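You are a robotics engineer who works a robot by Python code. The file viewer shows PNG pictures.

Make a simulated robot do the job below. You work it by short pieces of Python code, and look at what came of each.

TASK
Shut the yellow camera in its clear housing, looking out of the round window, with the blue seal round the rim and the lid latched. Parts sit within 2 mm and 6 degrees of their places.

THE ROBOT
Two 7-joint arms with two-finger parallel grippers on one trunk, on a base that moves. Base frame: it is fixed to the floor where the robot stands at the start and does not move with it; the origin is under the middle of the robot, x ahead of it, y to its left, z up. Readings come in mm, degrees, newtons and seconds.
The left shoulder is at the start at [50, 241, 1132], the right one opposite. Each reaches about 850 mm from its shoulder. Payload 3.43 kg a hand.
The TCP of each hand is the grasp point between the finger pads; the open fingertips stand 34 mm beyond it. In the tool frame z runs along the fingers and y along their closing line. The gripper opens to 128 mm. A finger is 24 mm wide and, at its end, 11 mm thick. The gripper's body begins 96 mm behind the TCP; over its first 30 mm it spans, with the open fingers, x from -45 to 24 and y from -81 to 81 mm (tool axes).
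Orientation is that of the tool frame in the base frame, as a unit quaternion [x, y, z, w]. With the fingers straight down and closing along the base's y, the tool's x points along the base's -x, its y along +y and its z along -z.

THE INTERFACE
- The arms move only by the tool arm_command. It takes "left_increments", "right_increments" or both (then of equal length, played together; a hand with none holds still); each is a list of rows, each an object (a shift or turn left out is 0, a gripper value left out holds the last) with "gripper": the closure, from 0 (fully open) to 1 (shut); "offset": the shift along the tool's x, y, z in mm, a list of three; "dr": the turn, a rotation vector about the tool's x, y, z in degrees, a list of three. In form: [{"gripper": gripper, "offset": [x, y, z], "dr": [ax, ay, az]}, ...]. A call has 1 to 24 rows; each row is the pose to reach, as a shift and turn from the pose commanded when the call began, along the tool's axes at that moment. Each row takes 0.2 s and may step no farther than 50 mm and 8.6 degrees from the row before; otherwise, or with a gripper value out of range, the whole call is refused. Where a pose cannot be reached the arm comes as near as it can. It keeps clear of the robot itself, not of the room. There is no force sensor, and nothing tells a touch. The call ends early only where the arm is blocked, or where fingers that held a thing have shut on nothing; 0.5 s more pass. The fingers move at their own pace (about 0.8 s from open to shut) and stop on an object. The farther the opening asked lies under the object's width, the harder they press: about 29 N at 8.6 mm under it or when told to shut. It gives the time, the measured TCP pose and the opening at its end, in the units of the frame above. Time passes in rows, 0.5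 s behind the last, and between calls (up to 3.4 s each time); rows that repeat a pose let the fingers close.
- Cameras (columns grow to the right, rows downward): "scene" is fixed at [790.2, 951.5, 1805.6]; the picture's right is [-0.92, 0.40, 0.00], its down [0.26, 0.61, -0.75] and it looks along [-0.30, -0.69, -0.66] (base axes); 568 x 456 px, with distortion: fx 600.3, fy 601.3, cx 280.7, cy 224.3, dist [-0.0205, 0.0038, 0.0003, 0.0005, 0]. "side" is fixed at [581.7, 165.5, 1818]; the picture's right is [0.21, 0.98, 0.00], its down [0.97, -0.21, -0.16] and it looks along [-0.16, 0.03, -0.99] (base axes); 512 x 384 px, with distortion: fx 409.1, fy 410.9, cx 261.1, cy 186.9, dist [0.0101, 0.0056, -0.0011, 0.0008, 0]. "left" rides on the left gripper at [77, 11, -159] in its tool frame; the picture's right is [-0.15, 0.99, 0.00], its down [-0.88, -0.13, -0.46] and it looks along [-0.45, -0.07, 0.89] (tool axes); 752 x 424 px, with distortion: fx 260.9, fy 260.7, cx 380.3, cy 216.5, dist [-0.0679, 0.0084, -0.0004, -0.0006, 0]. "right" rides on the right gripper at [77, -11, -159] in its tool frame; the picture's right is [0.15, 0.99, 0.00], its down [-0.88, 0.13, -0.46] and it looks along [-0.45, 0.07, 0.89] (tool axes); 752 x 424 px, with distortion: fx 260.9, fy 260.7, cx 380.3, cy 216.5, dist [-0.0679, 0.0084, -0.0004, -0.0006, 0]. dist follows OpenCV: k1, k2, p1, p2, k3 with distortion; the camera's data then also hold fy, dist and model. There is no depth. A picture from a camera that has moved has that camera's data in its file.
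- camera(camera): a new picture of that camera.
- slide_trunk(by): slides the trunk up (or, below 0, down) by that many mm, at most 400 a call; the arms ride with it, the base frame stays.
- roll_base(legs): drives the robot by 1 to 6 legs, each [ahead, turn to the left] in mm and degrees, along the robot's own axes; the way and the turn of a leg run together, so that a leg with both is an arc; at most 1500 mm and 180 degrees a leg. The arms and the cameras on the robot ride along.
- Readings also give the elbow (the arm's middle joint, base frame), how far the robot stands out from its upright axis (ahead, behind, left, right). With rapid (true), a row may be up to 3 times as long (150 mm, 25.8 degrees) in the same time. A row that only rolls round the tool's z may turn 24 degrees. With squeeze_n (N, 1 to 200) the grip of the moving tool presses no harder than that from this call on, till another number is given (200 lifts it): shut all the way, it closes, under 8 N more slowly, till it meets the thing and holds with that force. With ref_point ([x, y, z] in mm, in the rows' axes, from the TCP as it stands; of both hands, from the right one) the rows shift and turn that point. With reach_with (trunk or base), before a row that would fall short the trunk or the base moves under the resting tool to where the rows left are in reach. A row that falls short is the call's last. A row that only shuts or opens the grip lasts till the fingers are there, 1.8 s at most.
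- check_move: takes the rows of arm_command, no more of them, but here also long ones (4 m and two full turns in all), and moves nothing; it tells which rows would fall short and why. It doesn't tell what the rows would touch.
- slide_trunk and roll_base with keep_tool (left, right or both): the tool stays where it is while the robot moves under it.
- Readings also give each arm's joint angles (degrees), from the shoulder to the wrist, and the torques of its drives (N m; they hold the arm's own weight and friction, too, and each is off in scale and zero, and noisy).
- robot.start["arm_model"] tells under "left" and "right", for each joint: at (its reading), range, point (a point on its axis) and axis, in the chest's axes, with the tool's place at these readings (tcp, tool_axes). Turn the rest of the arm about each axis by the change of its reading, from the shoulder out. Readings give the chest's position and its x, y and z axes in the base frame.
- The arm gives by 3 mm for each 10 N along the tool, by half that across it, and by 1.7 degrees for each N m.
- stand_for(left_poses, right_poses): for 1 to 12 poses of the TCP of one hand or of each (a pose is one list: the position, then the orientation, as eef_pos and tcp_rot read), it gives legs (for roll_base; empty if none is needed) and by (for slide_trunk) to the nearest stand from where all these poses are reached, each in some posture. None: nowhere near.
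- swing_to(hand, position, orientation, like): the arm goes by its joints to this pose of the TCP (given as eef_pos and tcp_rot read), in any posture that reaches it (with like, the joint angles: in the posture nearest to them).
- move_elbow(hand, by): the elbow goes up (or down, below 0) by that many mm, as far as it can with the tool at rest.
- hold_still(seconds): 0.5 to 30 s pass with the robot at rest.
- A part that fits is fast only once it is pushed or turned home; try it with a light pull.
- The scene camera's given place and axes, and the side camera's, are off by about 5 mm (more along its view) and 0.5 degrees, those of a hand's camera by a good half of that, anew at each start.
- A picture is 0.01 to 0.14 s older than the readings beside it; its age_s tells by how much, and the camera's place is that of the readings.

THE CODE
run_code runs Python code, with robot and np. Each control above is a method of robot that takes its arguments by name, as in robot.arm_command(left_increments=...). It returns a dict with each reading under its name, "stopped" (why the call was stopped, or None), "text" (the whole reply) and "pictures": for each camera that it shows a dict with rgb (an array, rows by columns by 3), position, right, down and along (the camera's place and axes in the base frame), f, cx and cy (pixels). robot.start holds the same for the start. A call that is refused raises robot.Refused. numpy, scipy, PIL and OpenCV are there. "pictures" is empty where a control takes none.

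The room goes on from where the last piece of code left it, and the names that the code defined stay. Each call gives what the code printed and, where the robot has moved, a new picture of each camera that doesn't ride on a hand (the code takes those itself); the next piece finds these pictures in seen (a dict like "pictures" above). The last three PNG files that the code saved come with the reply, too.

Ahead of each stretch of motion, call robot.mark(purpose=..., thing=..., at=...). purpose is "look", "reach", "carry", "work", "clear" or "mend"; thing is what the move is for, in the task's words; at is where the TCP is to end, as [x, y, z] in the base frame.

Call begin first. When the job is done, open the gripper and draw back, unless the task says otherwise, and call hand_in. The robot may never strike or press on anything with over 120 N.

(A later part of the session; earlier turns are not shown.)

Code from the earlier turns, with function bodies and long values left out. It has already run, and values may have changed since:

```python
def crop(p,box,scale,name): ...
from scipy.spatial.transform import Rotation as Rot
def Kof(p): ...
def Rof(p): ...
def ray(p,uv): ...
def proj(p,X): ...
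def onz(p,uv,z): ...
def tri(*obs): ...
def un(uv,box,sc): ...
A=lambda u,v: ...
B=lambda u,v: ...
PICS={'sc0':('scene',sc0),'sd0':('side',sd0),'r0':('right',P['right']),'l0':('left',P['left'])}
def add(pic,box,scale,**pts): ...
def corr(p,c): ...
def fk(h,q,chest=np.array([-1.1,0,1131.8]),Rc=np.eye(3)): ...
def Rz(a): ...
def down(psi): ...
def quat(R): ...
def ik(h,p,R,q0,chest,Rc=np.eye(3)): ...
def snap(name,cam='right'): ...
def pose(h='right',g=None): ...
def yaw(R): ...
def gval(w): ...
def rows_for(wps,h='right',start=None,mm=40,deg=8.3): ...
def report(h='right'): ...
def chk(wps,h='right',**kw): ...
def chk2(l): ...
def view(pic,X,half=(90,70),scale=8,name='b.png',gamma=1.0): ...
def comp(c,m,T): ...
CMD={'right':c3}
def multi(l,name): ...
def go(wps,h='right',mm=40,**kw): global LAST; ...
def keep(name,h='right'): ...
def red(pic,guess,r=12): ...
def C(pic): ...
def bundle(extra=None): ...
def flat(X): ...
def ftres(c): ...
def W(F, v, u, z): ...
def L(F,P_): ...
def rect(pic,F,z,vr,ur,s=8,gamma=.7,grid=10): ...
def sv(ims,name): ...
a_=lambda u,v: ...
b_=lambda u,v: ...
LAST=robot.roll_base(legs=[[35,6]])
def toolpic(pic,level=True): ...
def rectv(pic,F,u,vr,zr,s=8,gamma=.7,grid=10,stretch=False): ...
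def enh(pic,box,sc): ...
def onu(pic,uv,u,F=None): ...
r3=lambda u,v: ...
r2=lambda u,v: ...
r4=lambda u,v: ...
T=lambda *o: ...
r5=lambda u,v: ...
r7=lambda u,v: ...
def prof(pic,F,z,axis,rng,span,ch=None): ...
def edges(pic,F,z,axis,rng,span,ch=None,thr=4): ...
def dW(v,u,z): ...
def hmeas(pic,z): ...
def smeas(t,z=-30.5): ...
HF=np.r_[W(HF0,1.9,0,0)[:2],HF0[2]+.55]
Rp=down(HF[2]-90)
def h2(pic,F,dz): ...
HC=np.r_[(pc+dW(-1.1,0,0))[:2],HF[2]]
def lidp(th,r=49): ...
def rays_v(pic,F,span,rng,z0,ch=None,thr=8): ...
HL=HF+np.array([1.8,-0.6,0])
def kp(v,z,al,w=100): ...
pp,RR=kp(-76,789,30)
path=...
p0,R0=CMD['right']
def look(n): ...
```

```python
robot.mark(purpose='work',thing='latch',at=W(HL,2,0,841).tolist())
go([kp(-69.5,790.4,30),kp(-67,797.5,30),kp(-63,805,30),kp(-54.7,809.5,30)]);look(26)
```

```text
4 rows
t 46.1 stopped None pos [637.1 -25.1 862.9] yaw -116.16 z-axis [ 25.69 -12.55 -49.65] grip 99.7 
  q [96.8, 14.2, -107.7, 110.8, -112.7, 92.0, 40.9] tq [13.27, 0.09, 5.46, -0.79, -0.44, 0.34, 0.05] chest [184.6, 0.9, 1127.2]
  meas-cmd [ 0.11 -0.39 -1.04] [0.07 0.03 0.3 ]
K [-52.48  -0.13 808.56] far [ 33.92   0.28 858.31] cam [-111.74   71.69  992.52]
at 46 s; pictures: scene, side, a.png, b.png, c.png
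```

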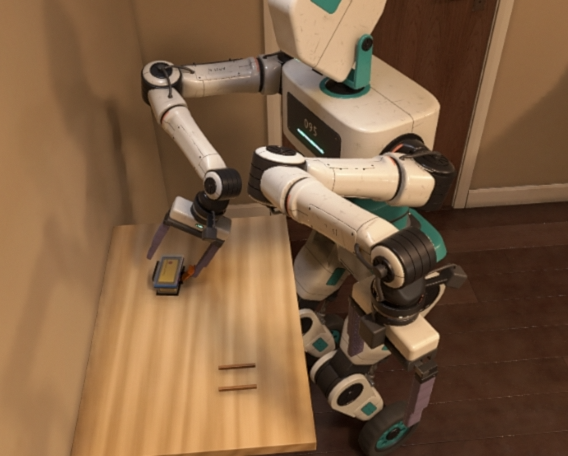

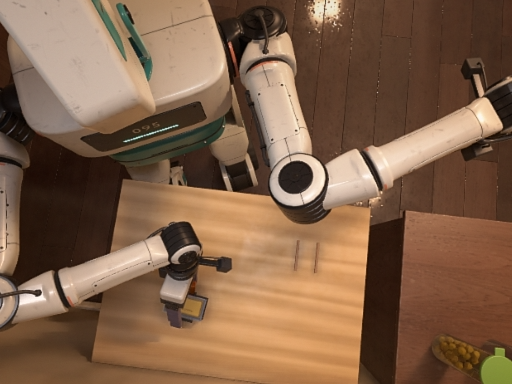

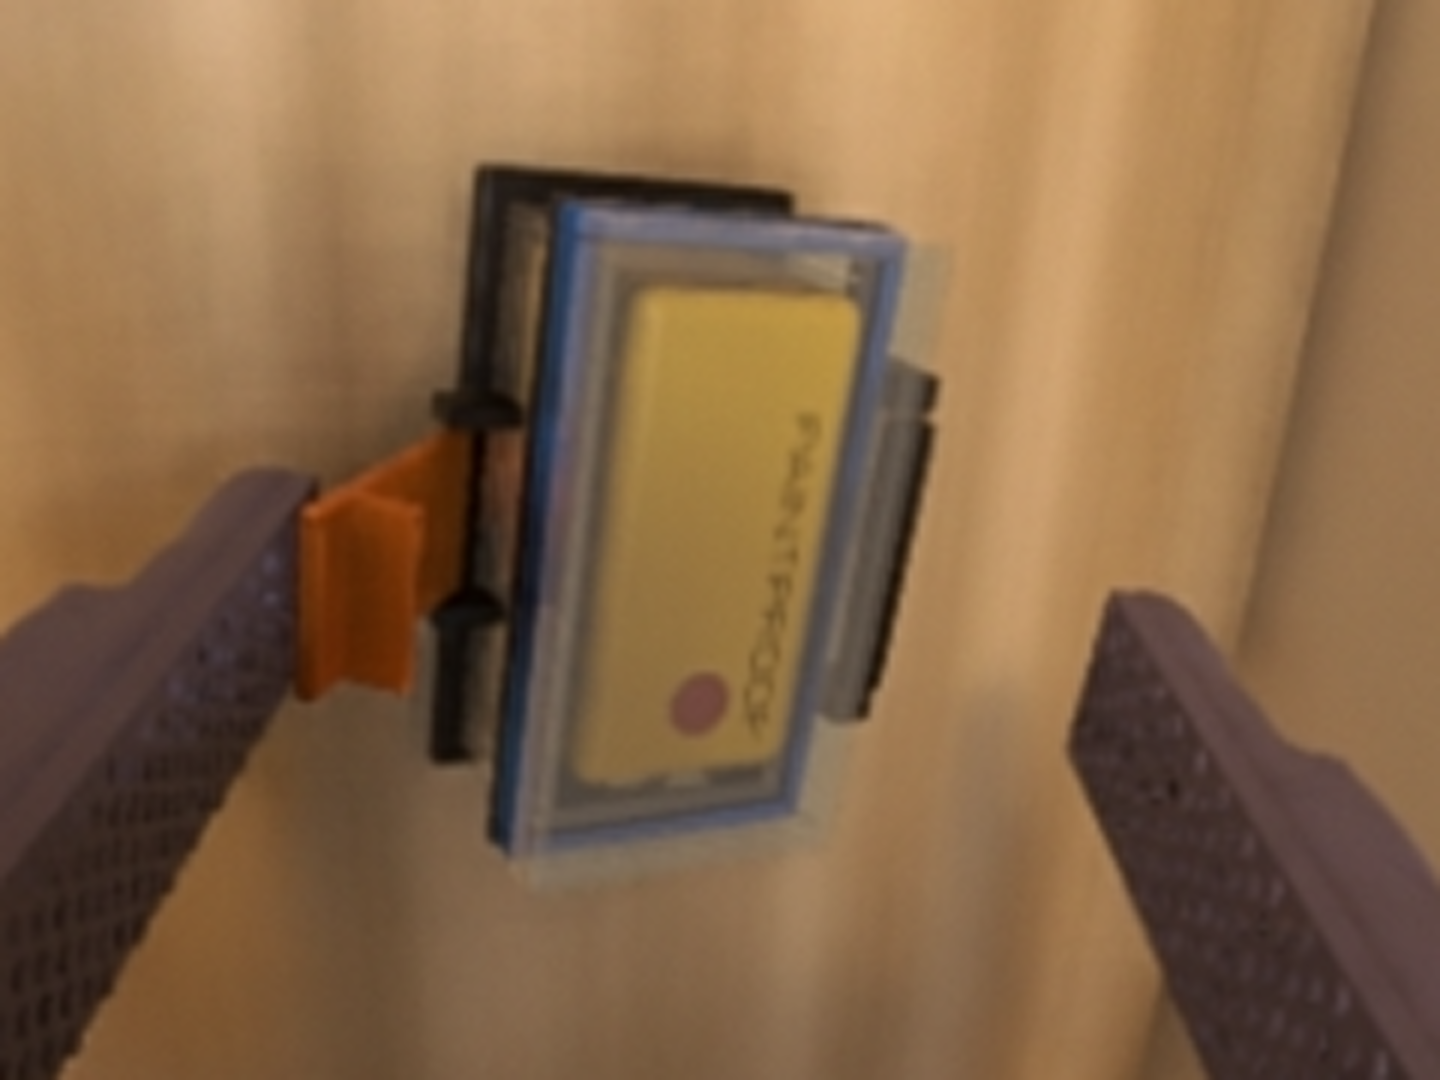

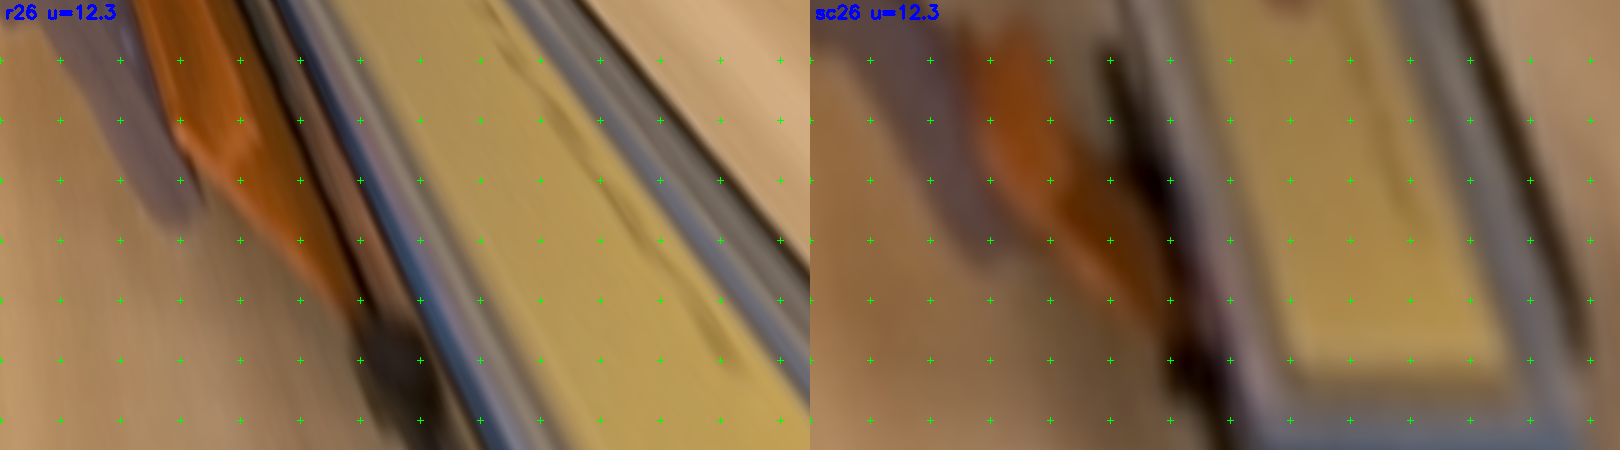

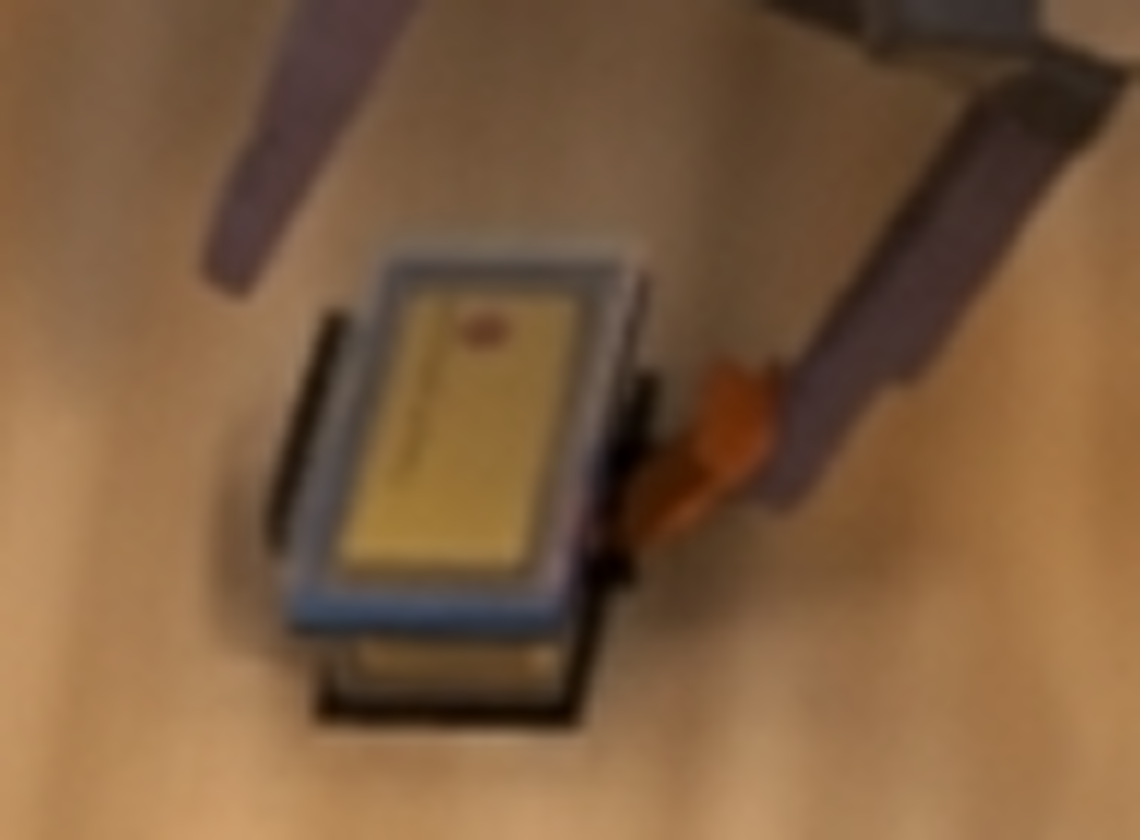

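```python
go([kp(-48,810.5,22.5),kp(-43,810,15),(*kp(-41.5,808.5,7.5,94),94),(*kp(-41.5,806.5,0,88),88)]);look(27)
```

```text
4 rows
t 47.4 stopped None pos [663.3 -36.5 840.9] yaw -116.40 z-axis [ -0.32   0.07 -57.3 ] grip 90.5 
  q [89.5, 25.3, -98.5, 92.3, -90.5, 81.4, 9.5] tq [14.38, 0.08, 6.2, -0.28, -0.04, -0.1, 0.06] chest [184.6, 1.0, 1127.2]
  meas-cmd [-1.36  1.96  0.4 ] [0.07 0.32 0.03]
K [-43.15   1.35 807.15] far [ 47.35   1.39 806.65] cam [ -5.94  73.78 993.97]
at 47 s; pictures: scene, side, a.png, b.png, c.png
```

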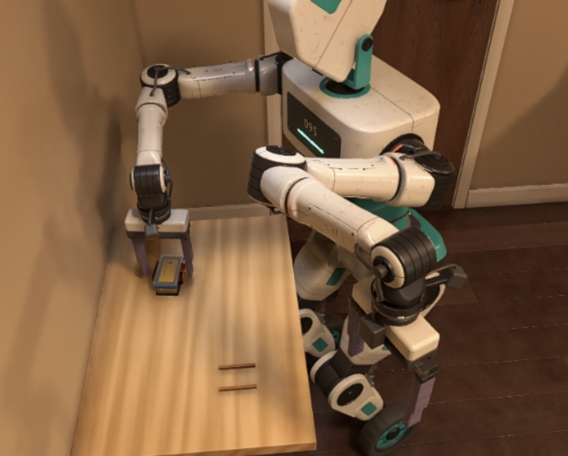

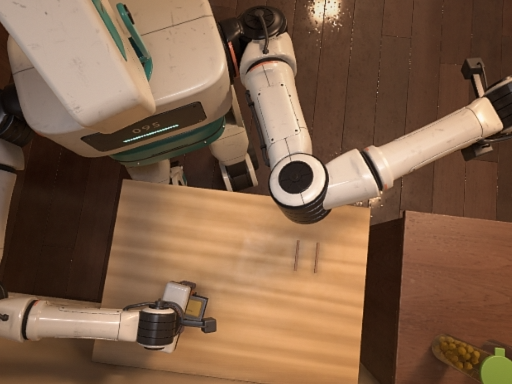

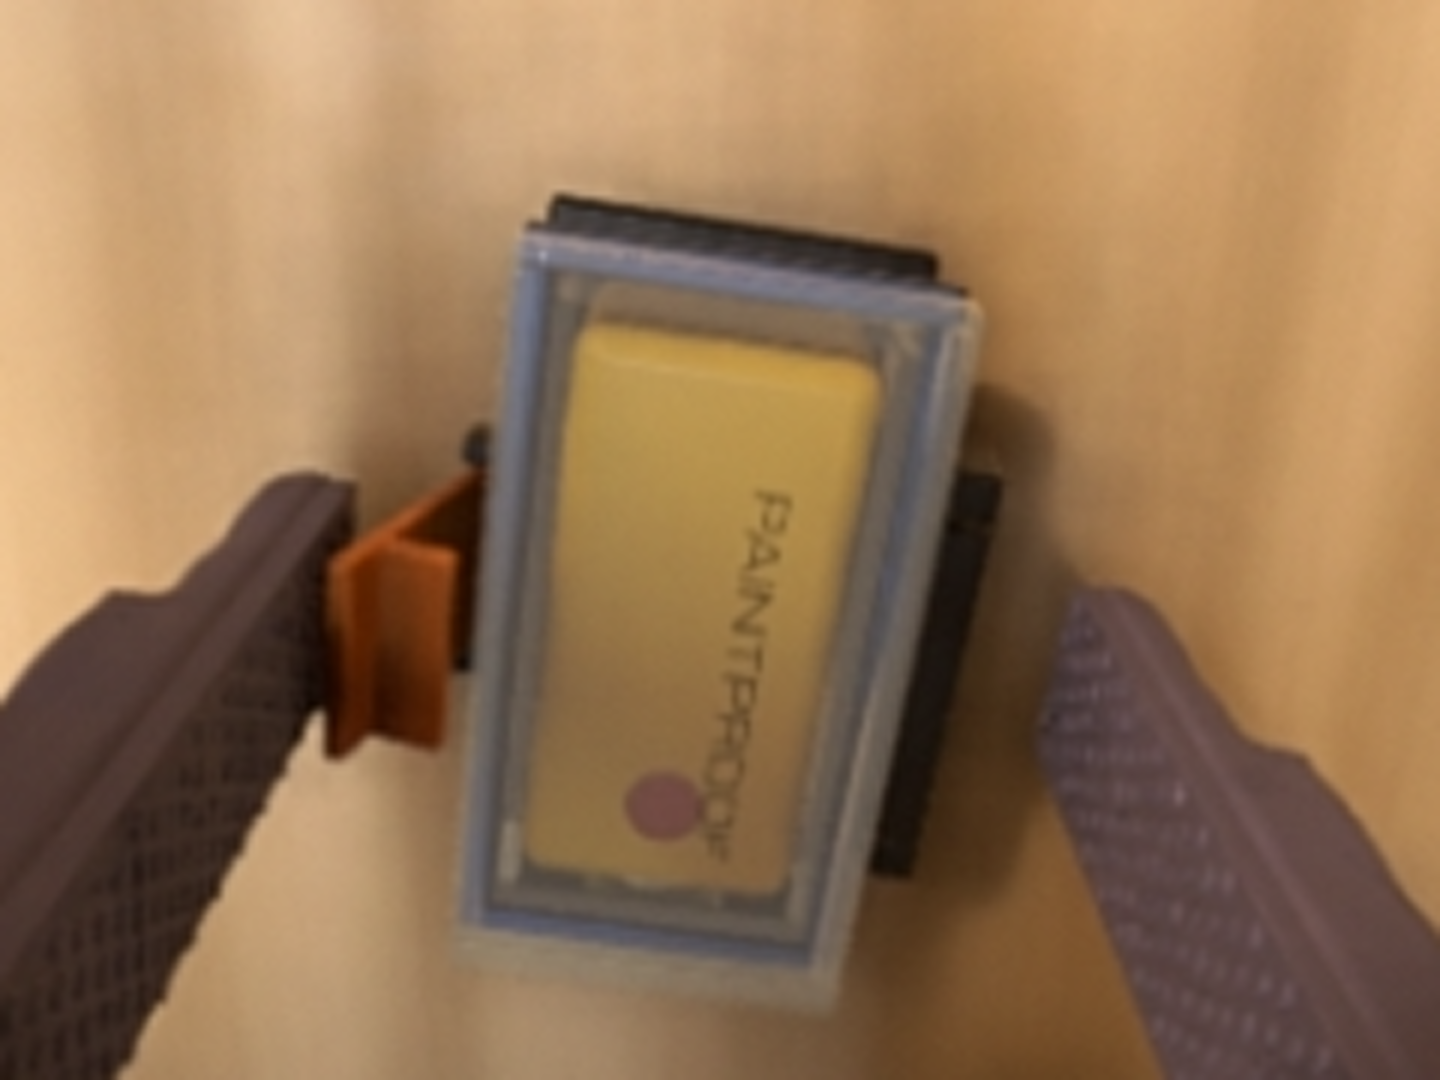

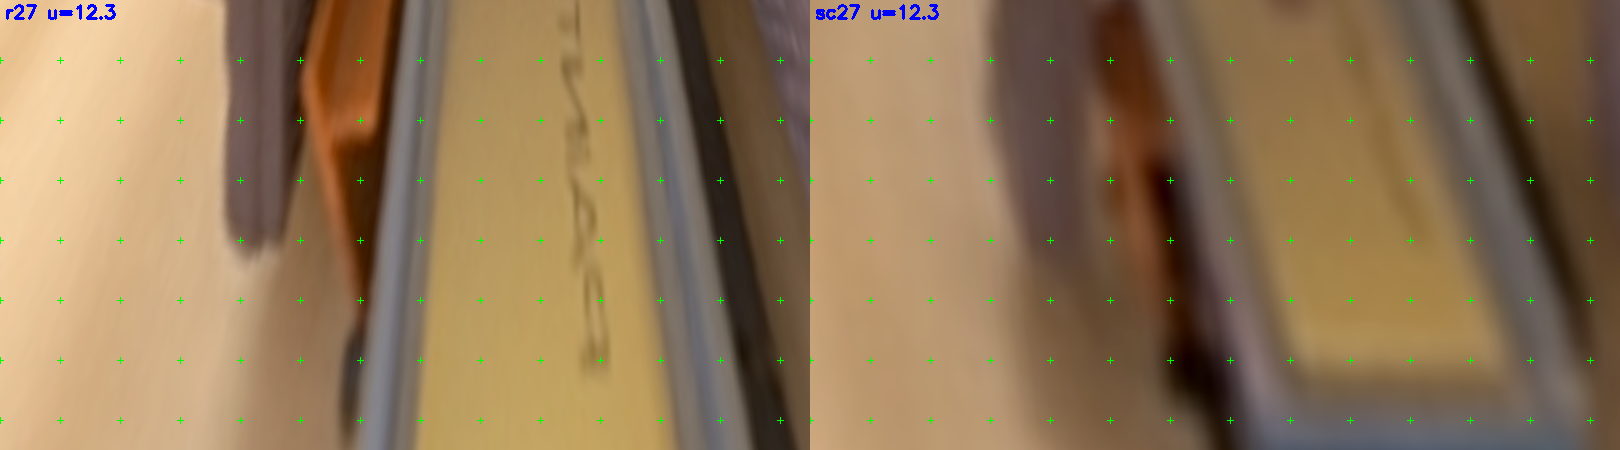

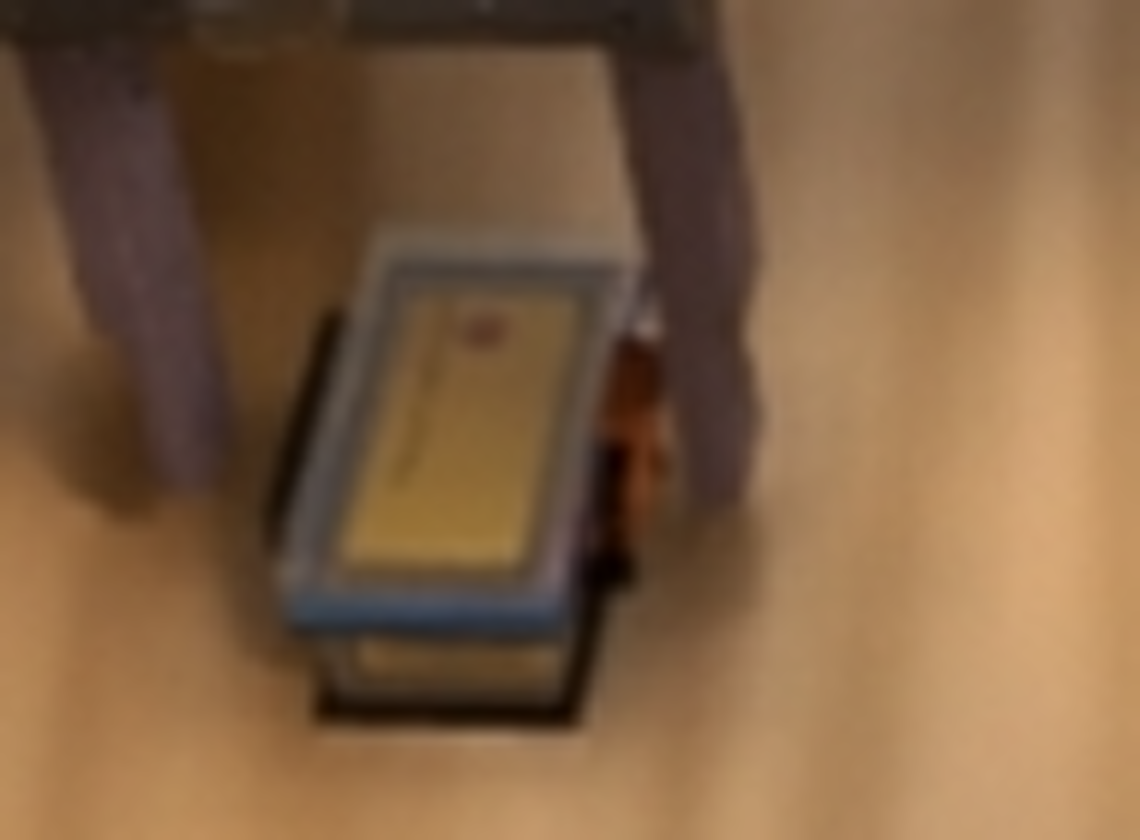

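```python
go([(*CMD['right'],0)],squeeze_n=10);look(28)
```

```text
1 rows
t 49.5 stopped None pos [662.8 -36.3 840.1] yaw -116.24 z-axis [  0.    0.  -57.3] grip 64.1 
  q [89.7, 25.3, -98.5, 92.6, -90.7, 81.4, 9.7] tq [14.37, -0.05, 6.24, -0.29, 0.05, -0.02, 0.05] chest [184.6, 0.9, 1127.2]
  meas-cmd [-1.86  2.16 -0.4 ] [0.   0.   0.19]
K [-30.3    1.27 806.1 ] far [ 33.8    1.48 806.1 ] cam [ -6.68  74.63 995.69]
at 50 s; pictures: scene, side, a.png, b.png, c.png
```

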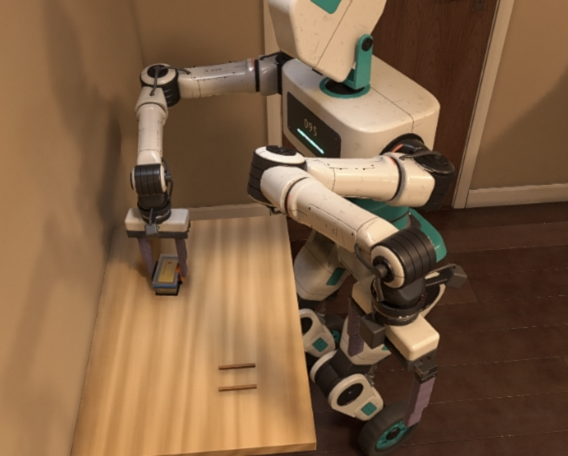

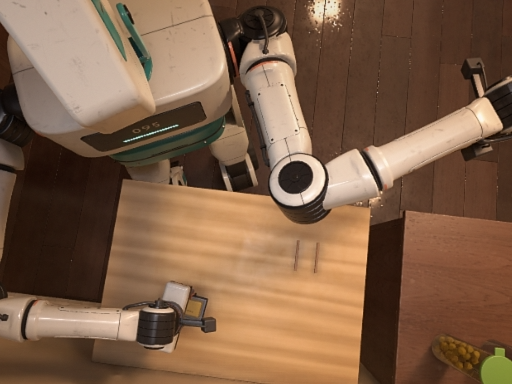

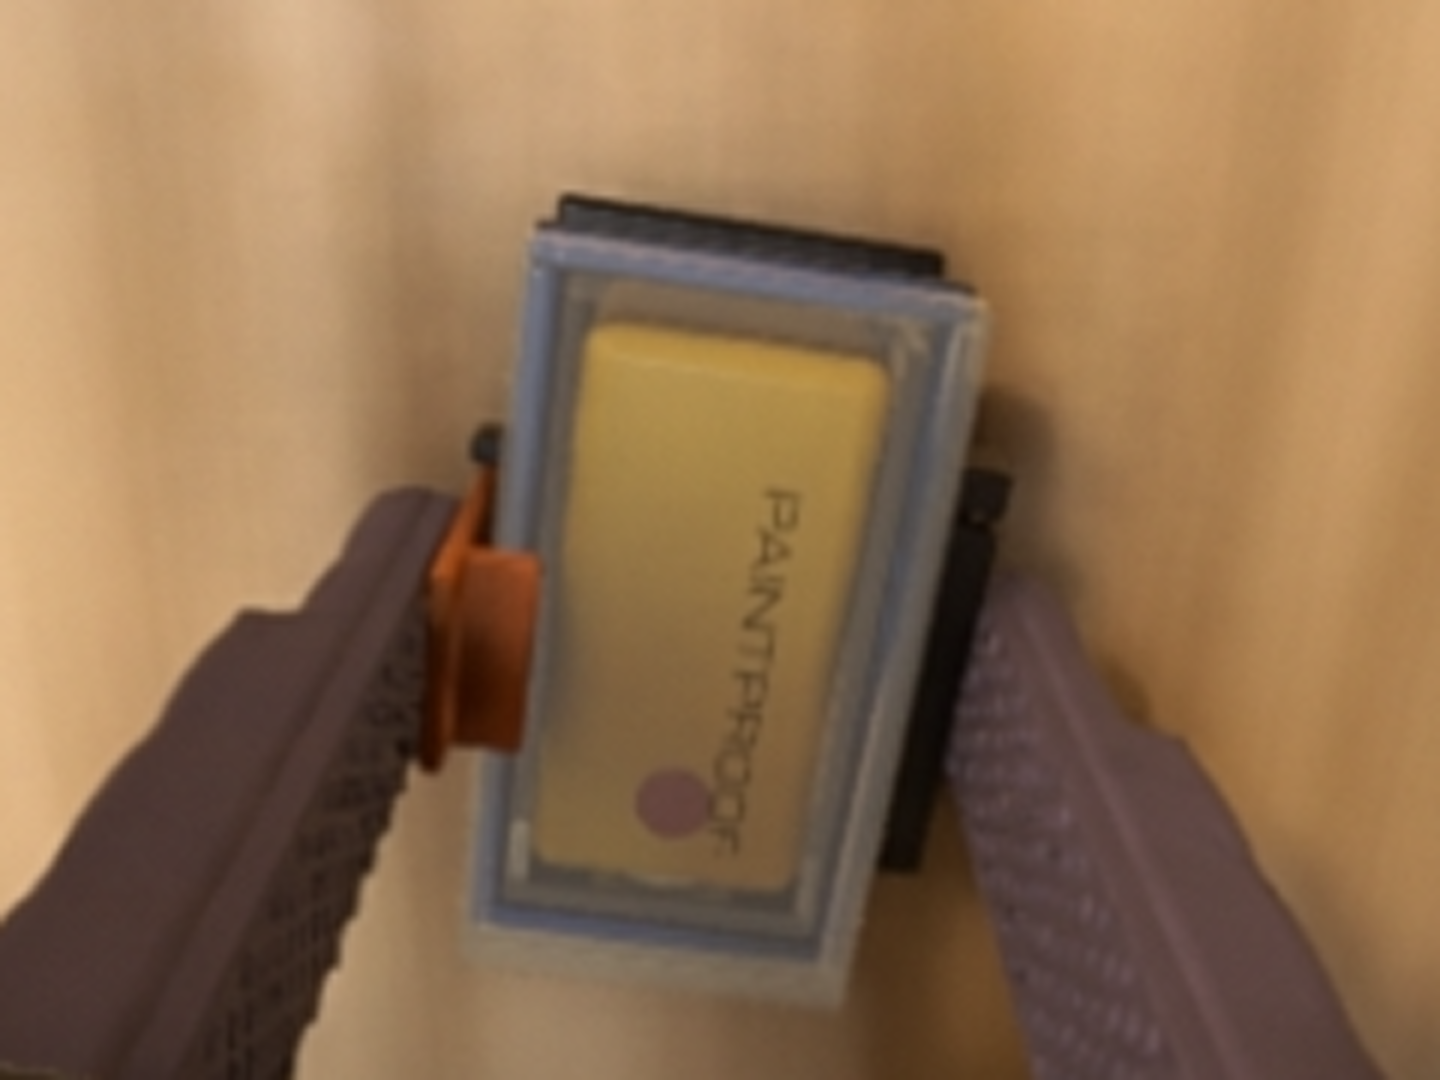

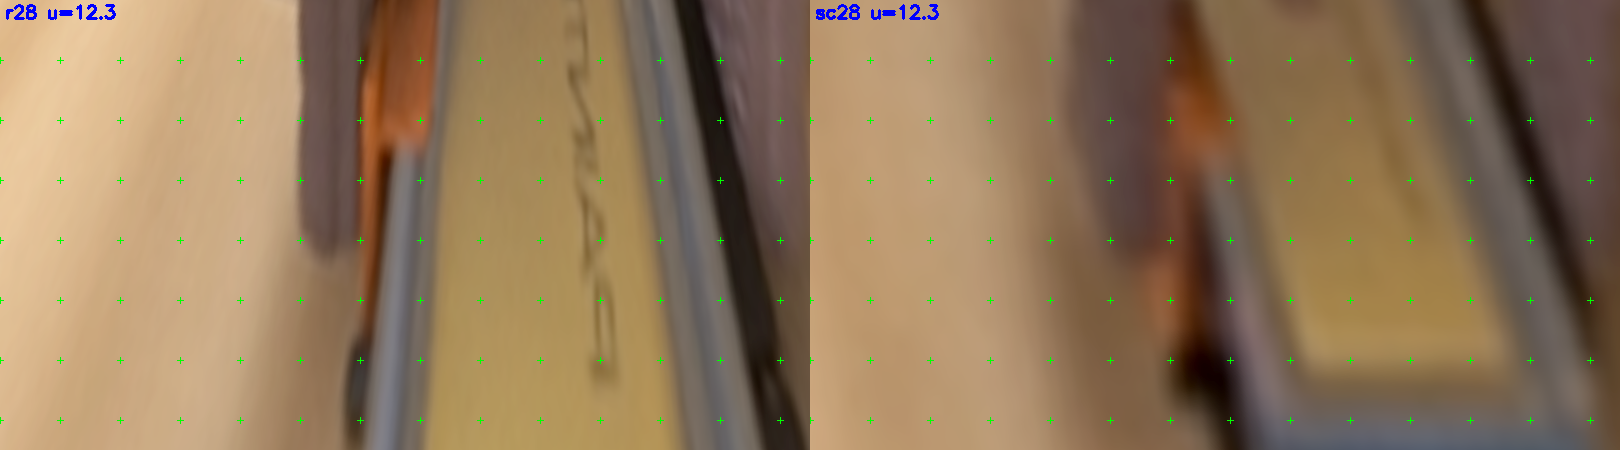

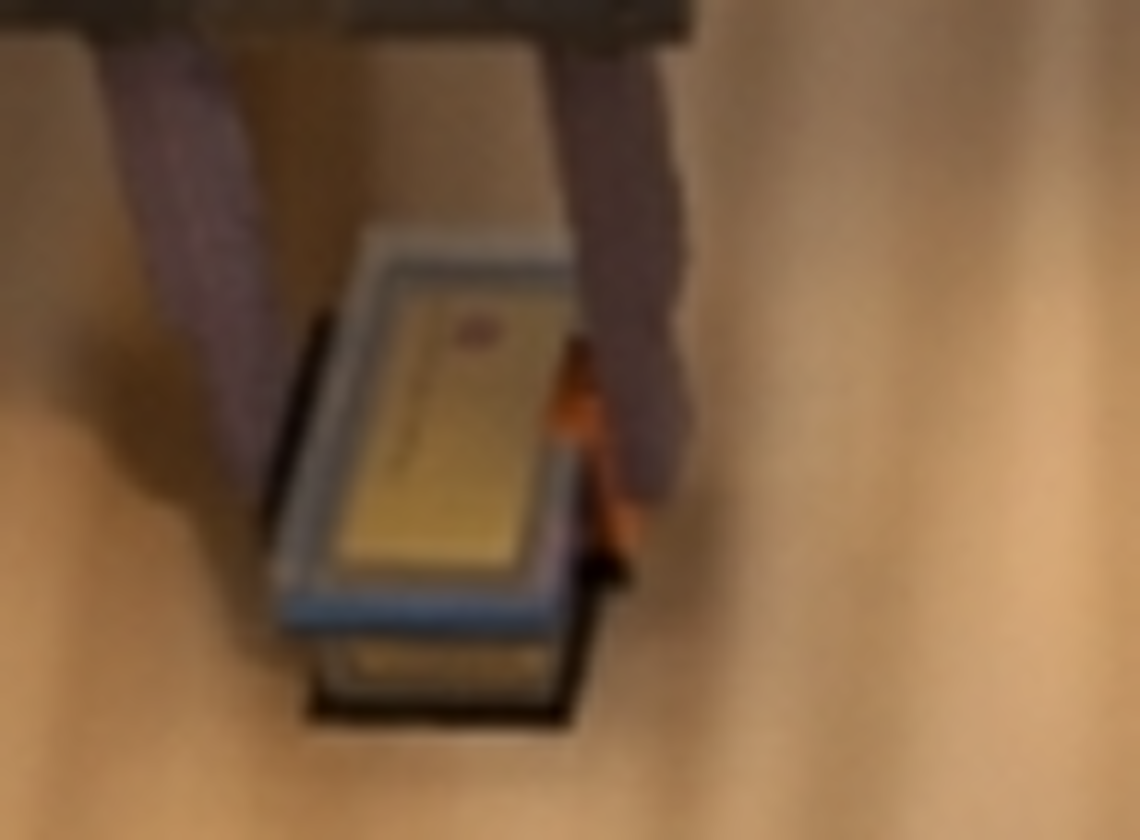

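```python
pe=W(HL,-70,-70,960)
robot.mark(purpose='clear',thing='latch',at=pe.tolist())
go([(*CMD['right'],92)])
```

```text
1 rows
t 50.3 stopped None pos [662.8 -36.3 840.1] yaw -116.24 z-axis [  0.    0.  -57.3] grip 92.4 
  q [89.7, 25.3, -98.5, 92.6, -90.7, 81.4, 9.8] tq [14.4, -0.28, 6.21, -0.41, 0.08, 0.0, 0.0] chest [184.6, 1.0, 1127.2]
  meas-cmd [-1.86  2.16 -0.4 ] [0.   0.   0.19]
at 50 s; pictures: scene, side
```

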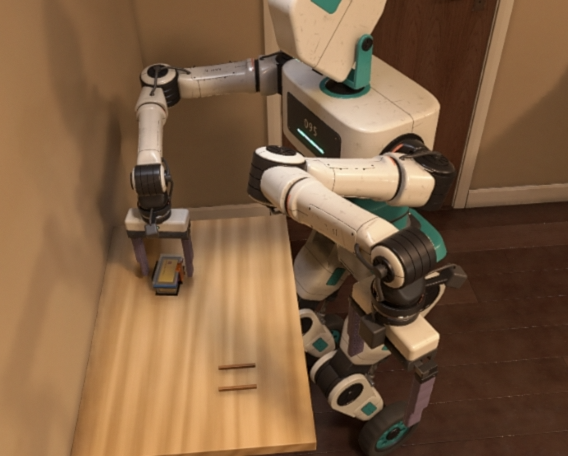

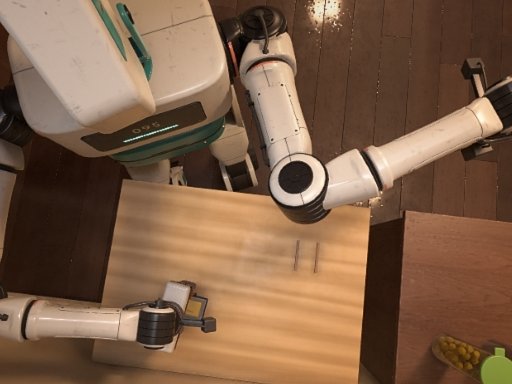

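```python
look(29)
sv([rectv('r28',HF,12.3,(-50,0),(780,850),10,.8),rectv('r29',HF,12.3,(-50,0),(780,850),10,.8),rectv('sc29',HF,12.3,(-50,0),(780,850),10,.8)],'b.png')
```

```text
K [-44.45   1.22 806.1 ] far [ 47.95   1.52 806.1 ] cam [ -6.77  74.58 995.69]
at 50 s; pictures: a.png, c.png, b.png
```

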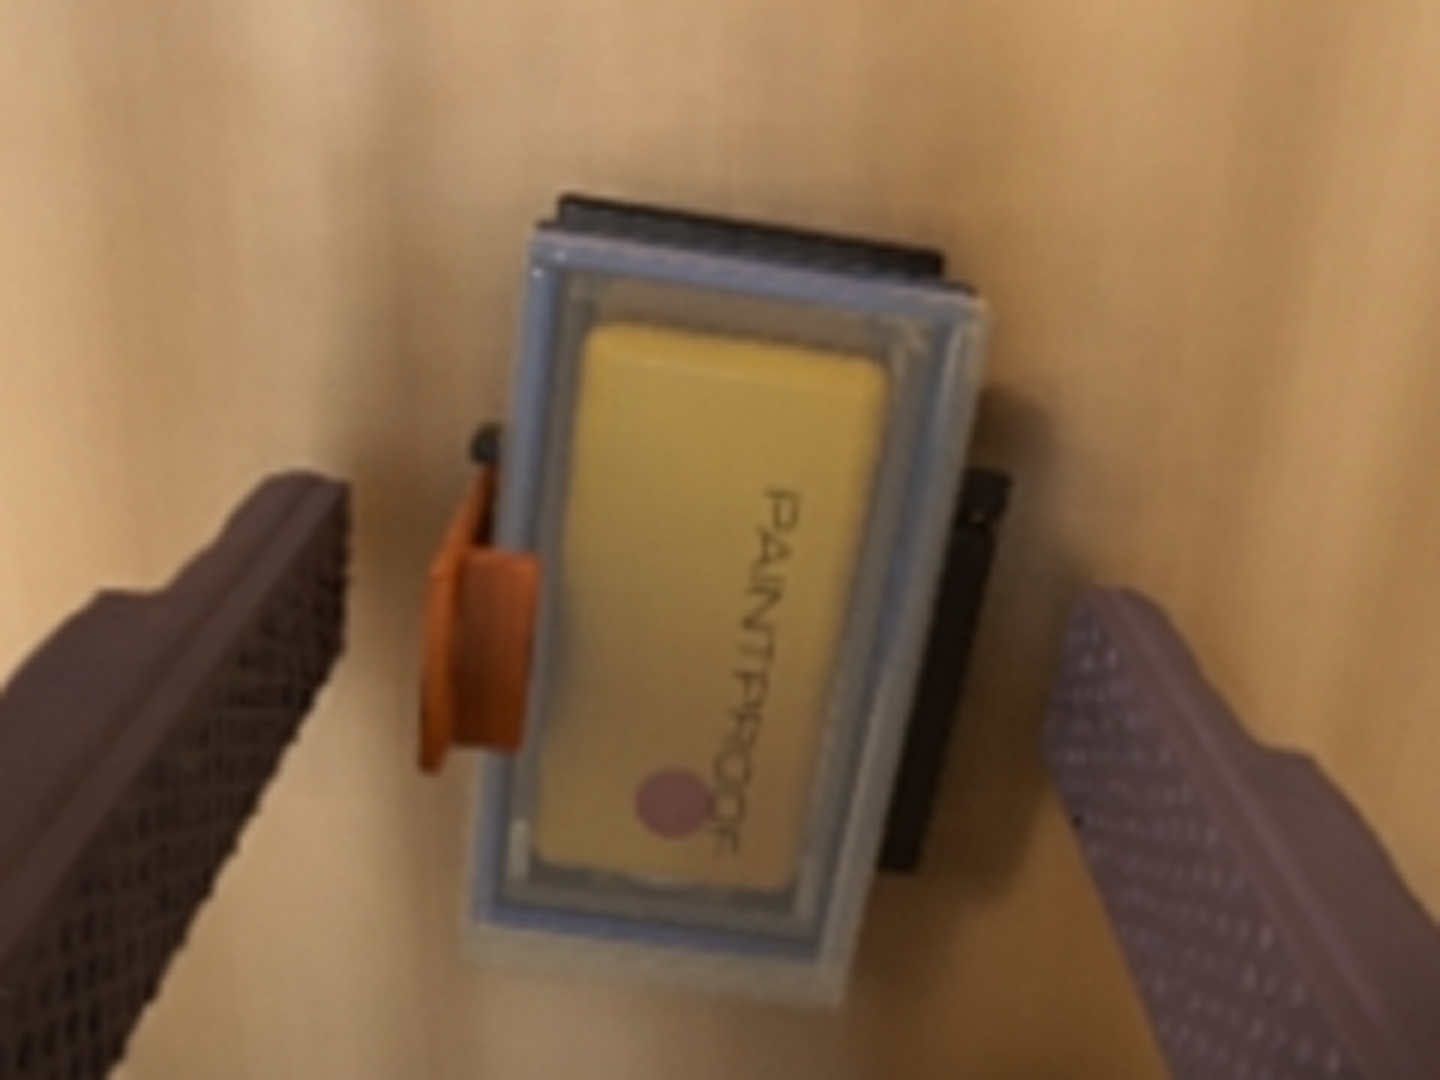

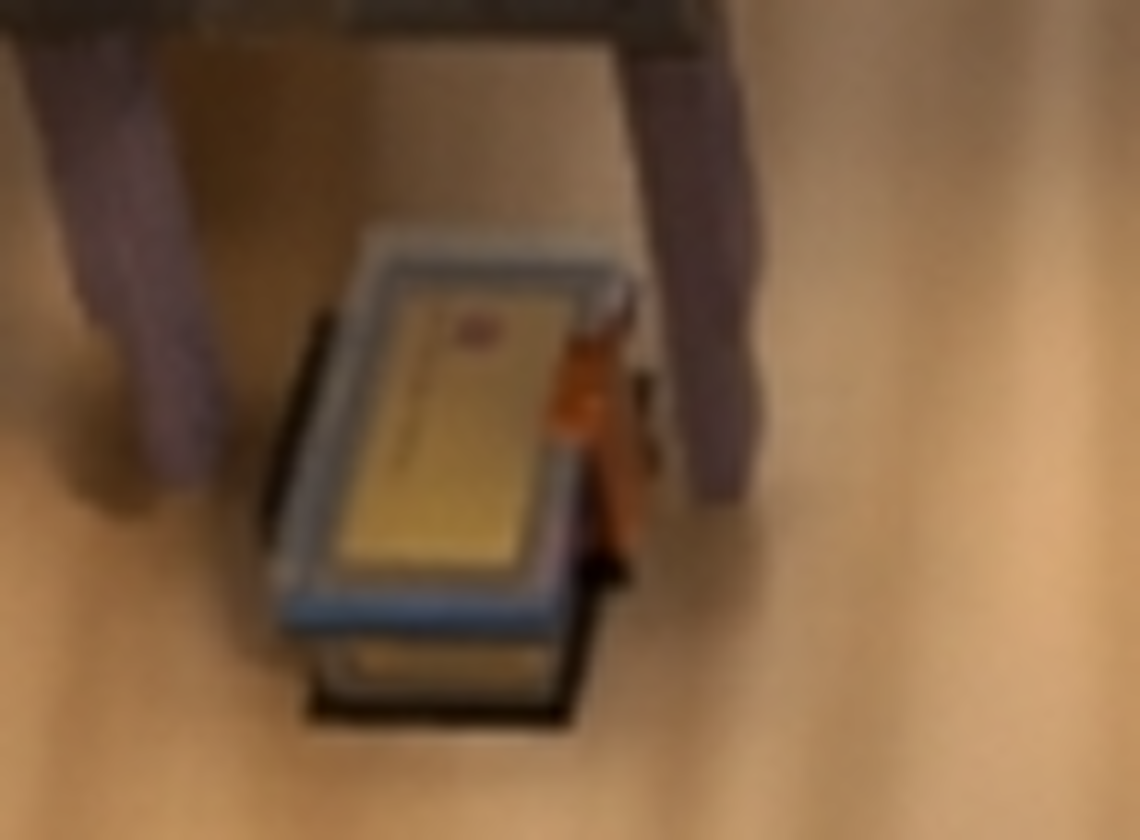

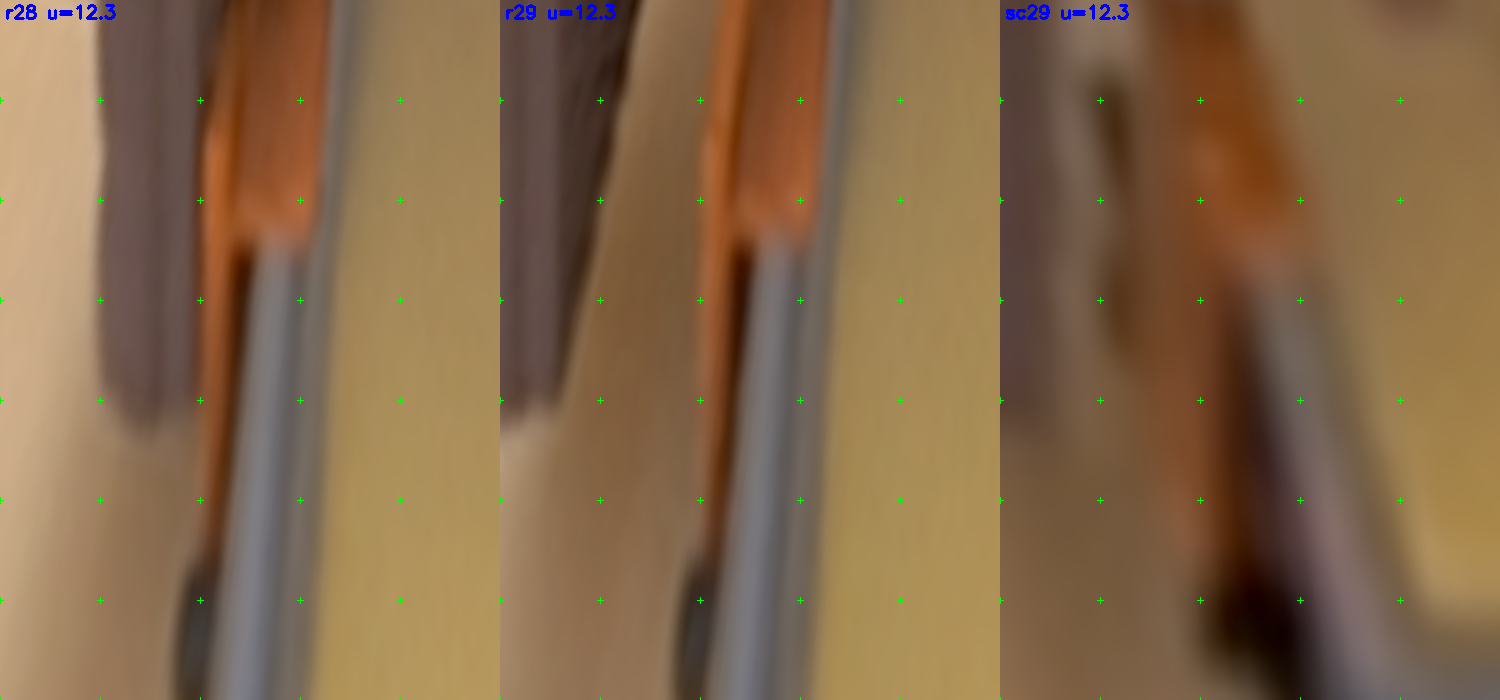

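```python
p,R=CMD['right']
go([(p+[0,0,25],R,128),(p+dW(-3,-6,52),R),(pe,R)])
keep('r30')
for c_ in('scene','side'): PICS[c_+'30']=(c_,robot.camera(camera=c_)['pictures'][c_])
view('r30',W(HF,0,0,810),(80,70),7,'a.png',.8)
multi([('scene30',(120,220,290,410),4),('side30',(140,195,340,350),4)],'b.png')
```

```text
5 rows
t 51.8 stopped None pos [567.7 -70.3 962. ] yaw -116.40 z-axis [  0.26   0.02 -57.3 ] grip 127.7 
  q [102.8, 35.8, -90.5, 117.0, -77.8, 91.4, 23.9] tq [11.65, -0.82, 5.68, -2.04, 0.14, 0.07, -0.06] chest [184.7, 0.9, 1127.0]
  meas-cmd [-0.88 -1.42  2.  ] [ 0.02 -0.26  0.03]
r30 box (370, 30, 530, 170) scale 7
at 52 s; pictures: scene, side, a.png, b.png
```

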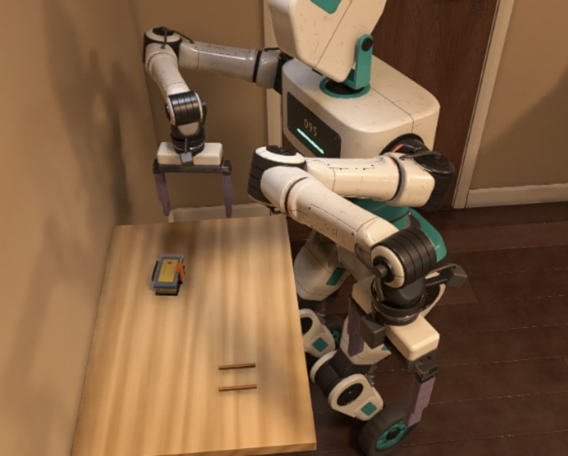

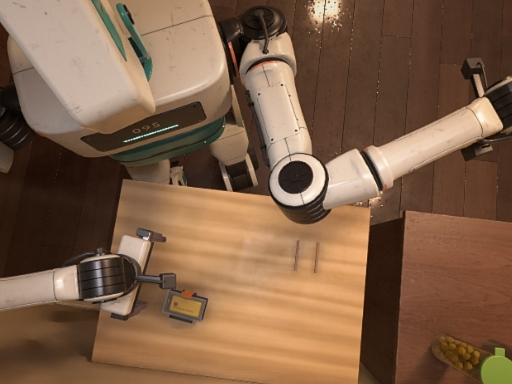

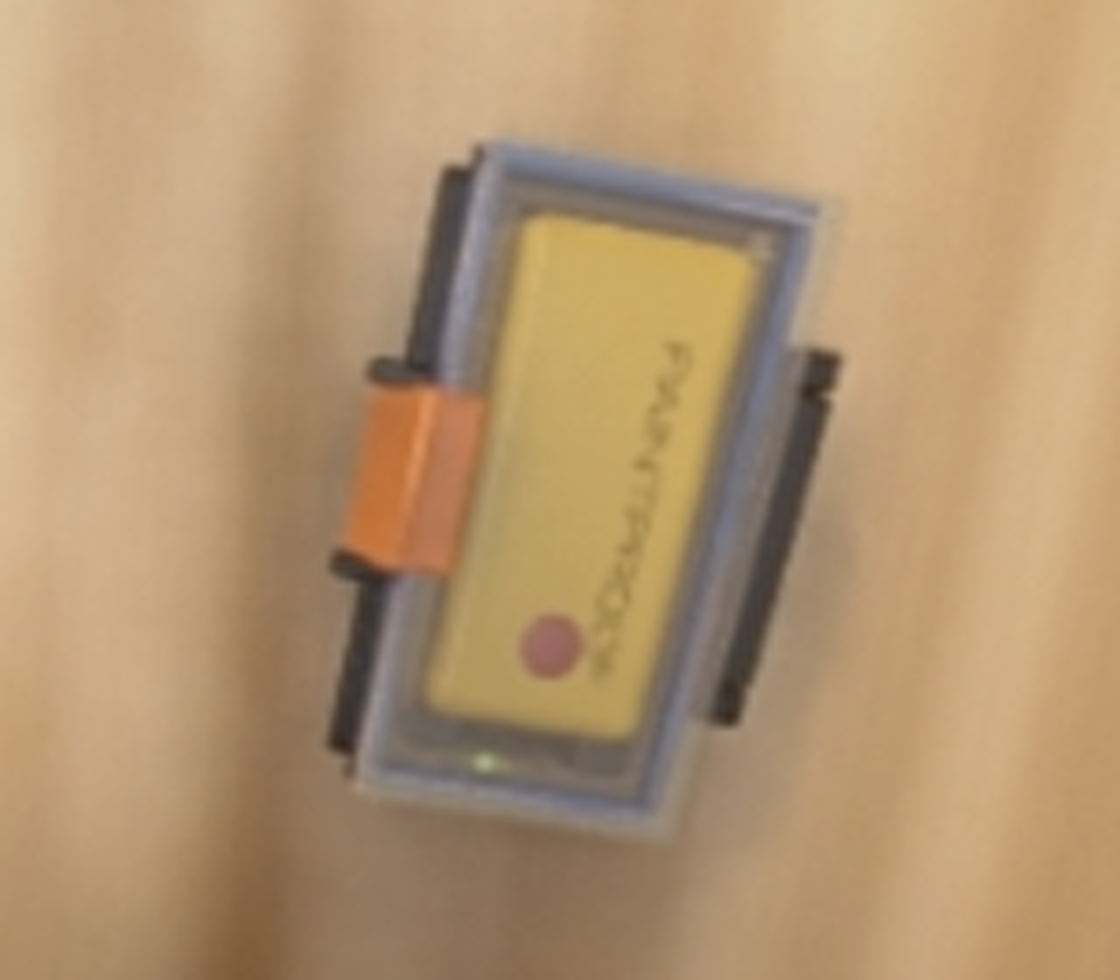

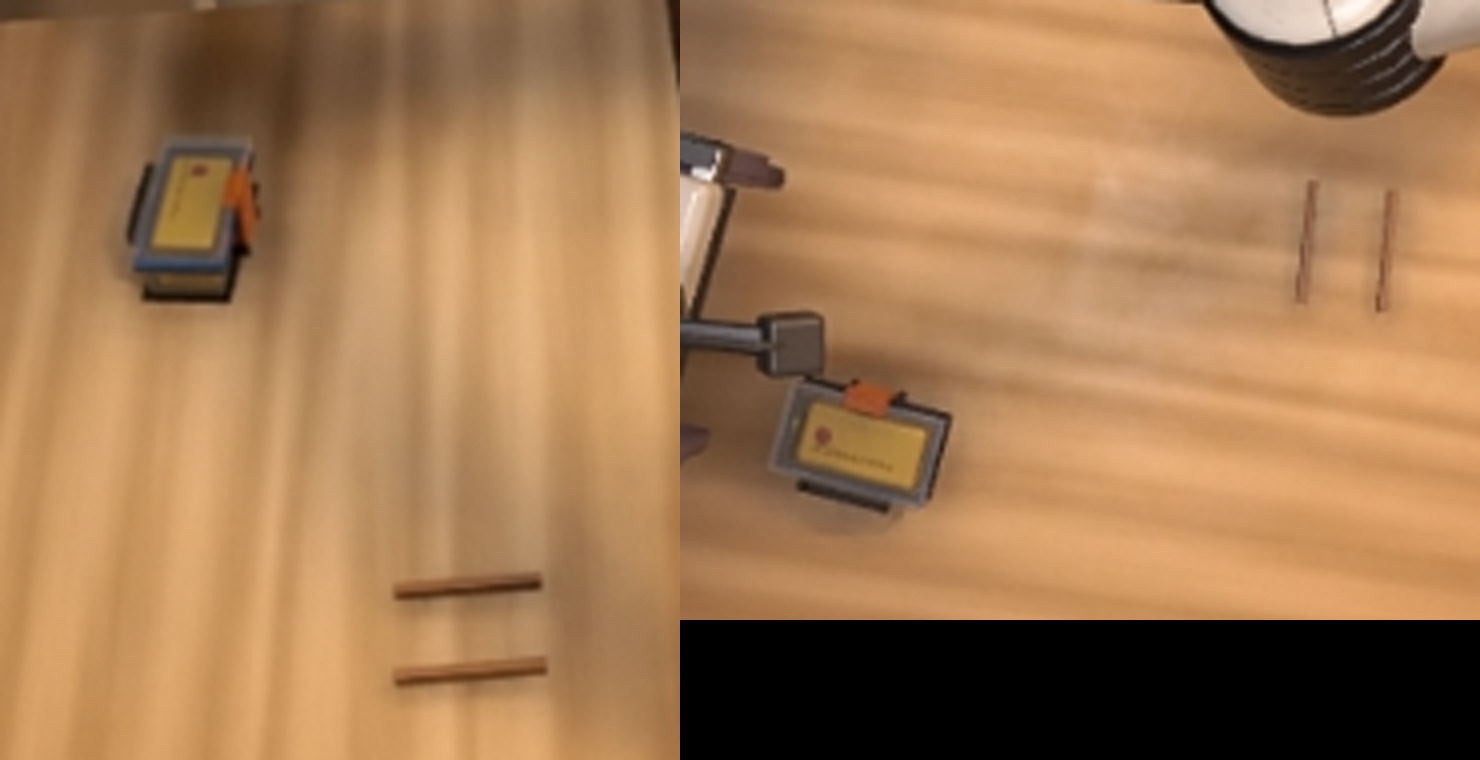

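Request:
hand_in()

```text
Handed in.
```

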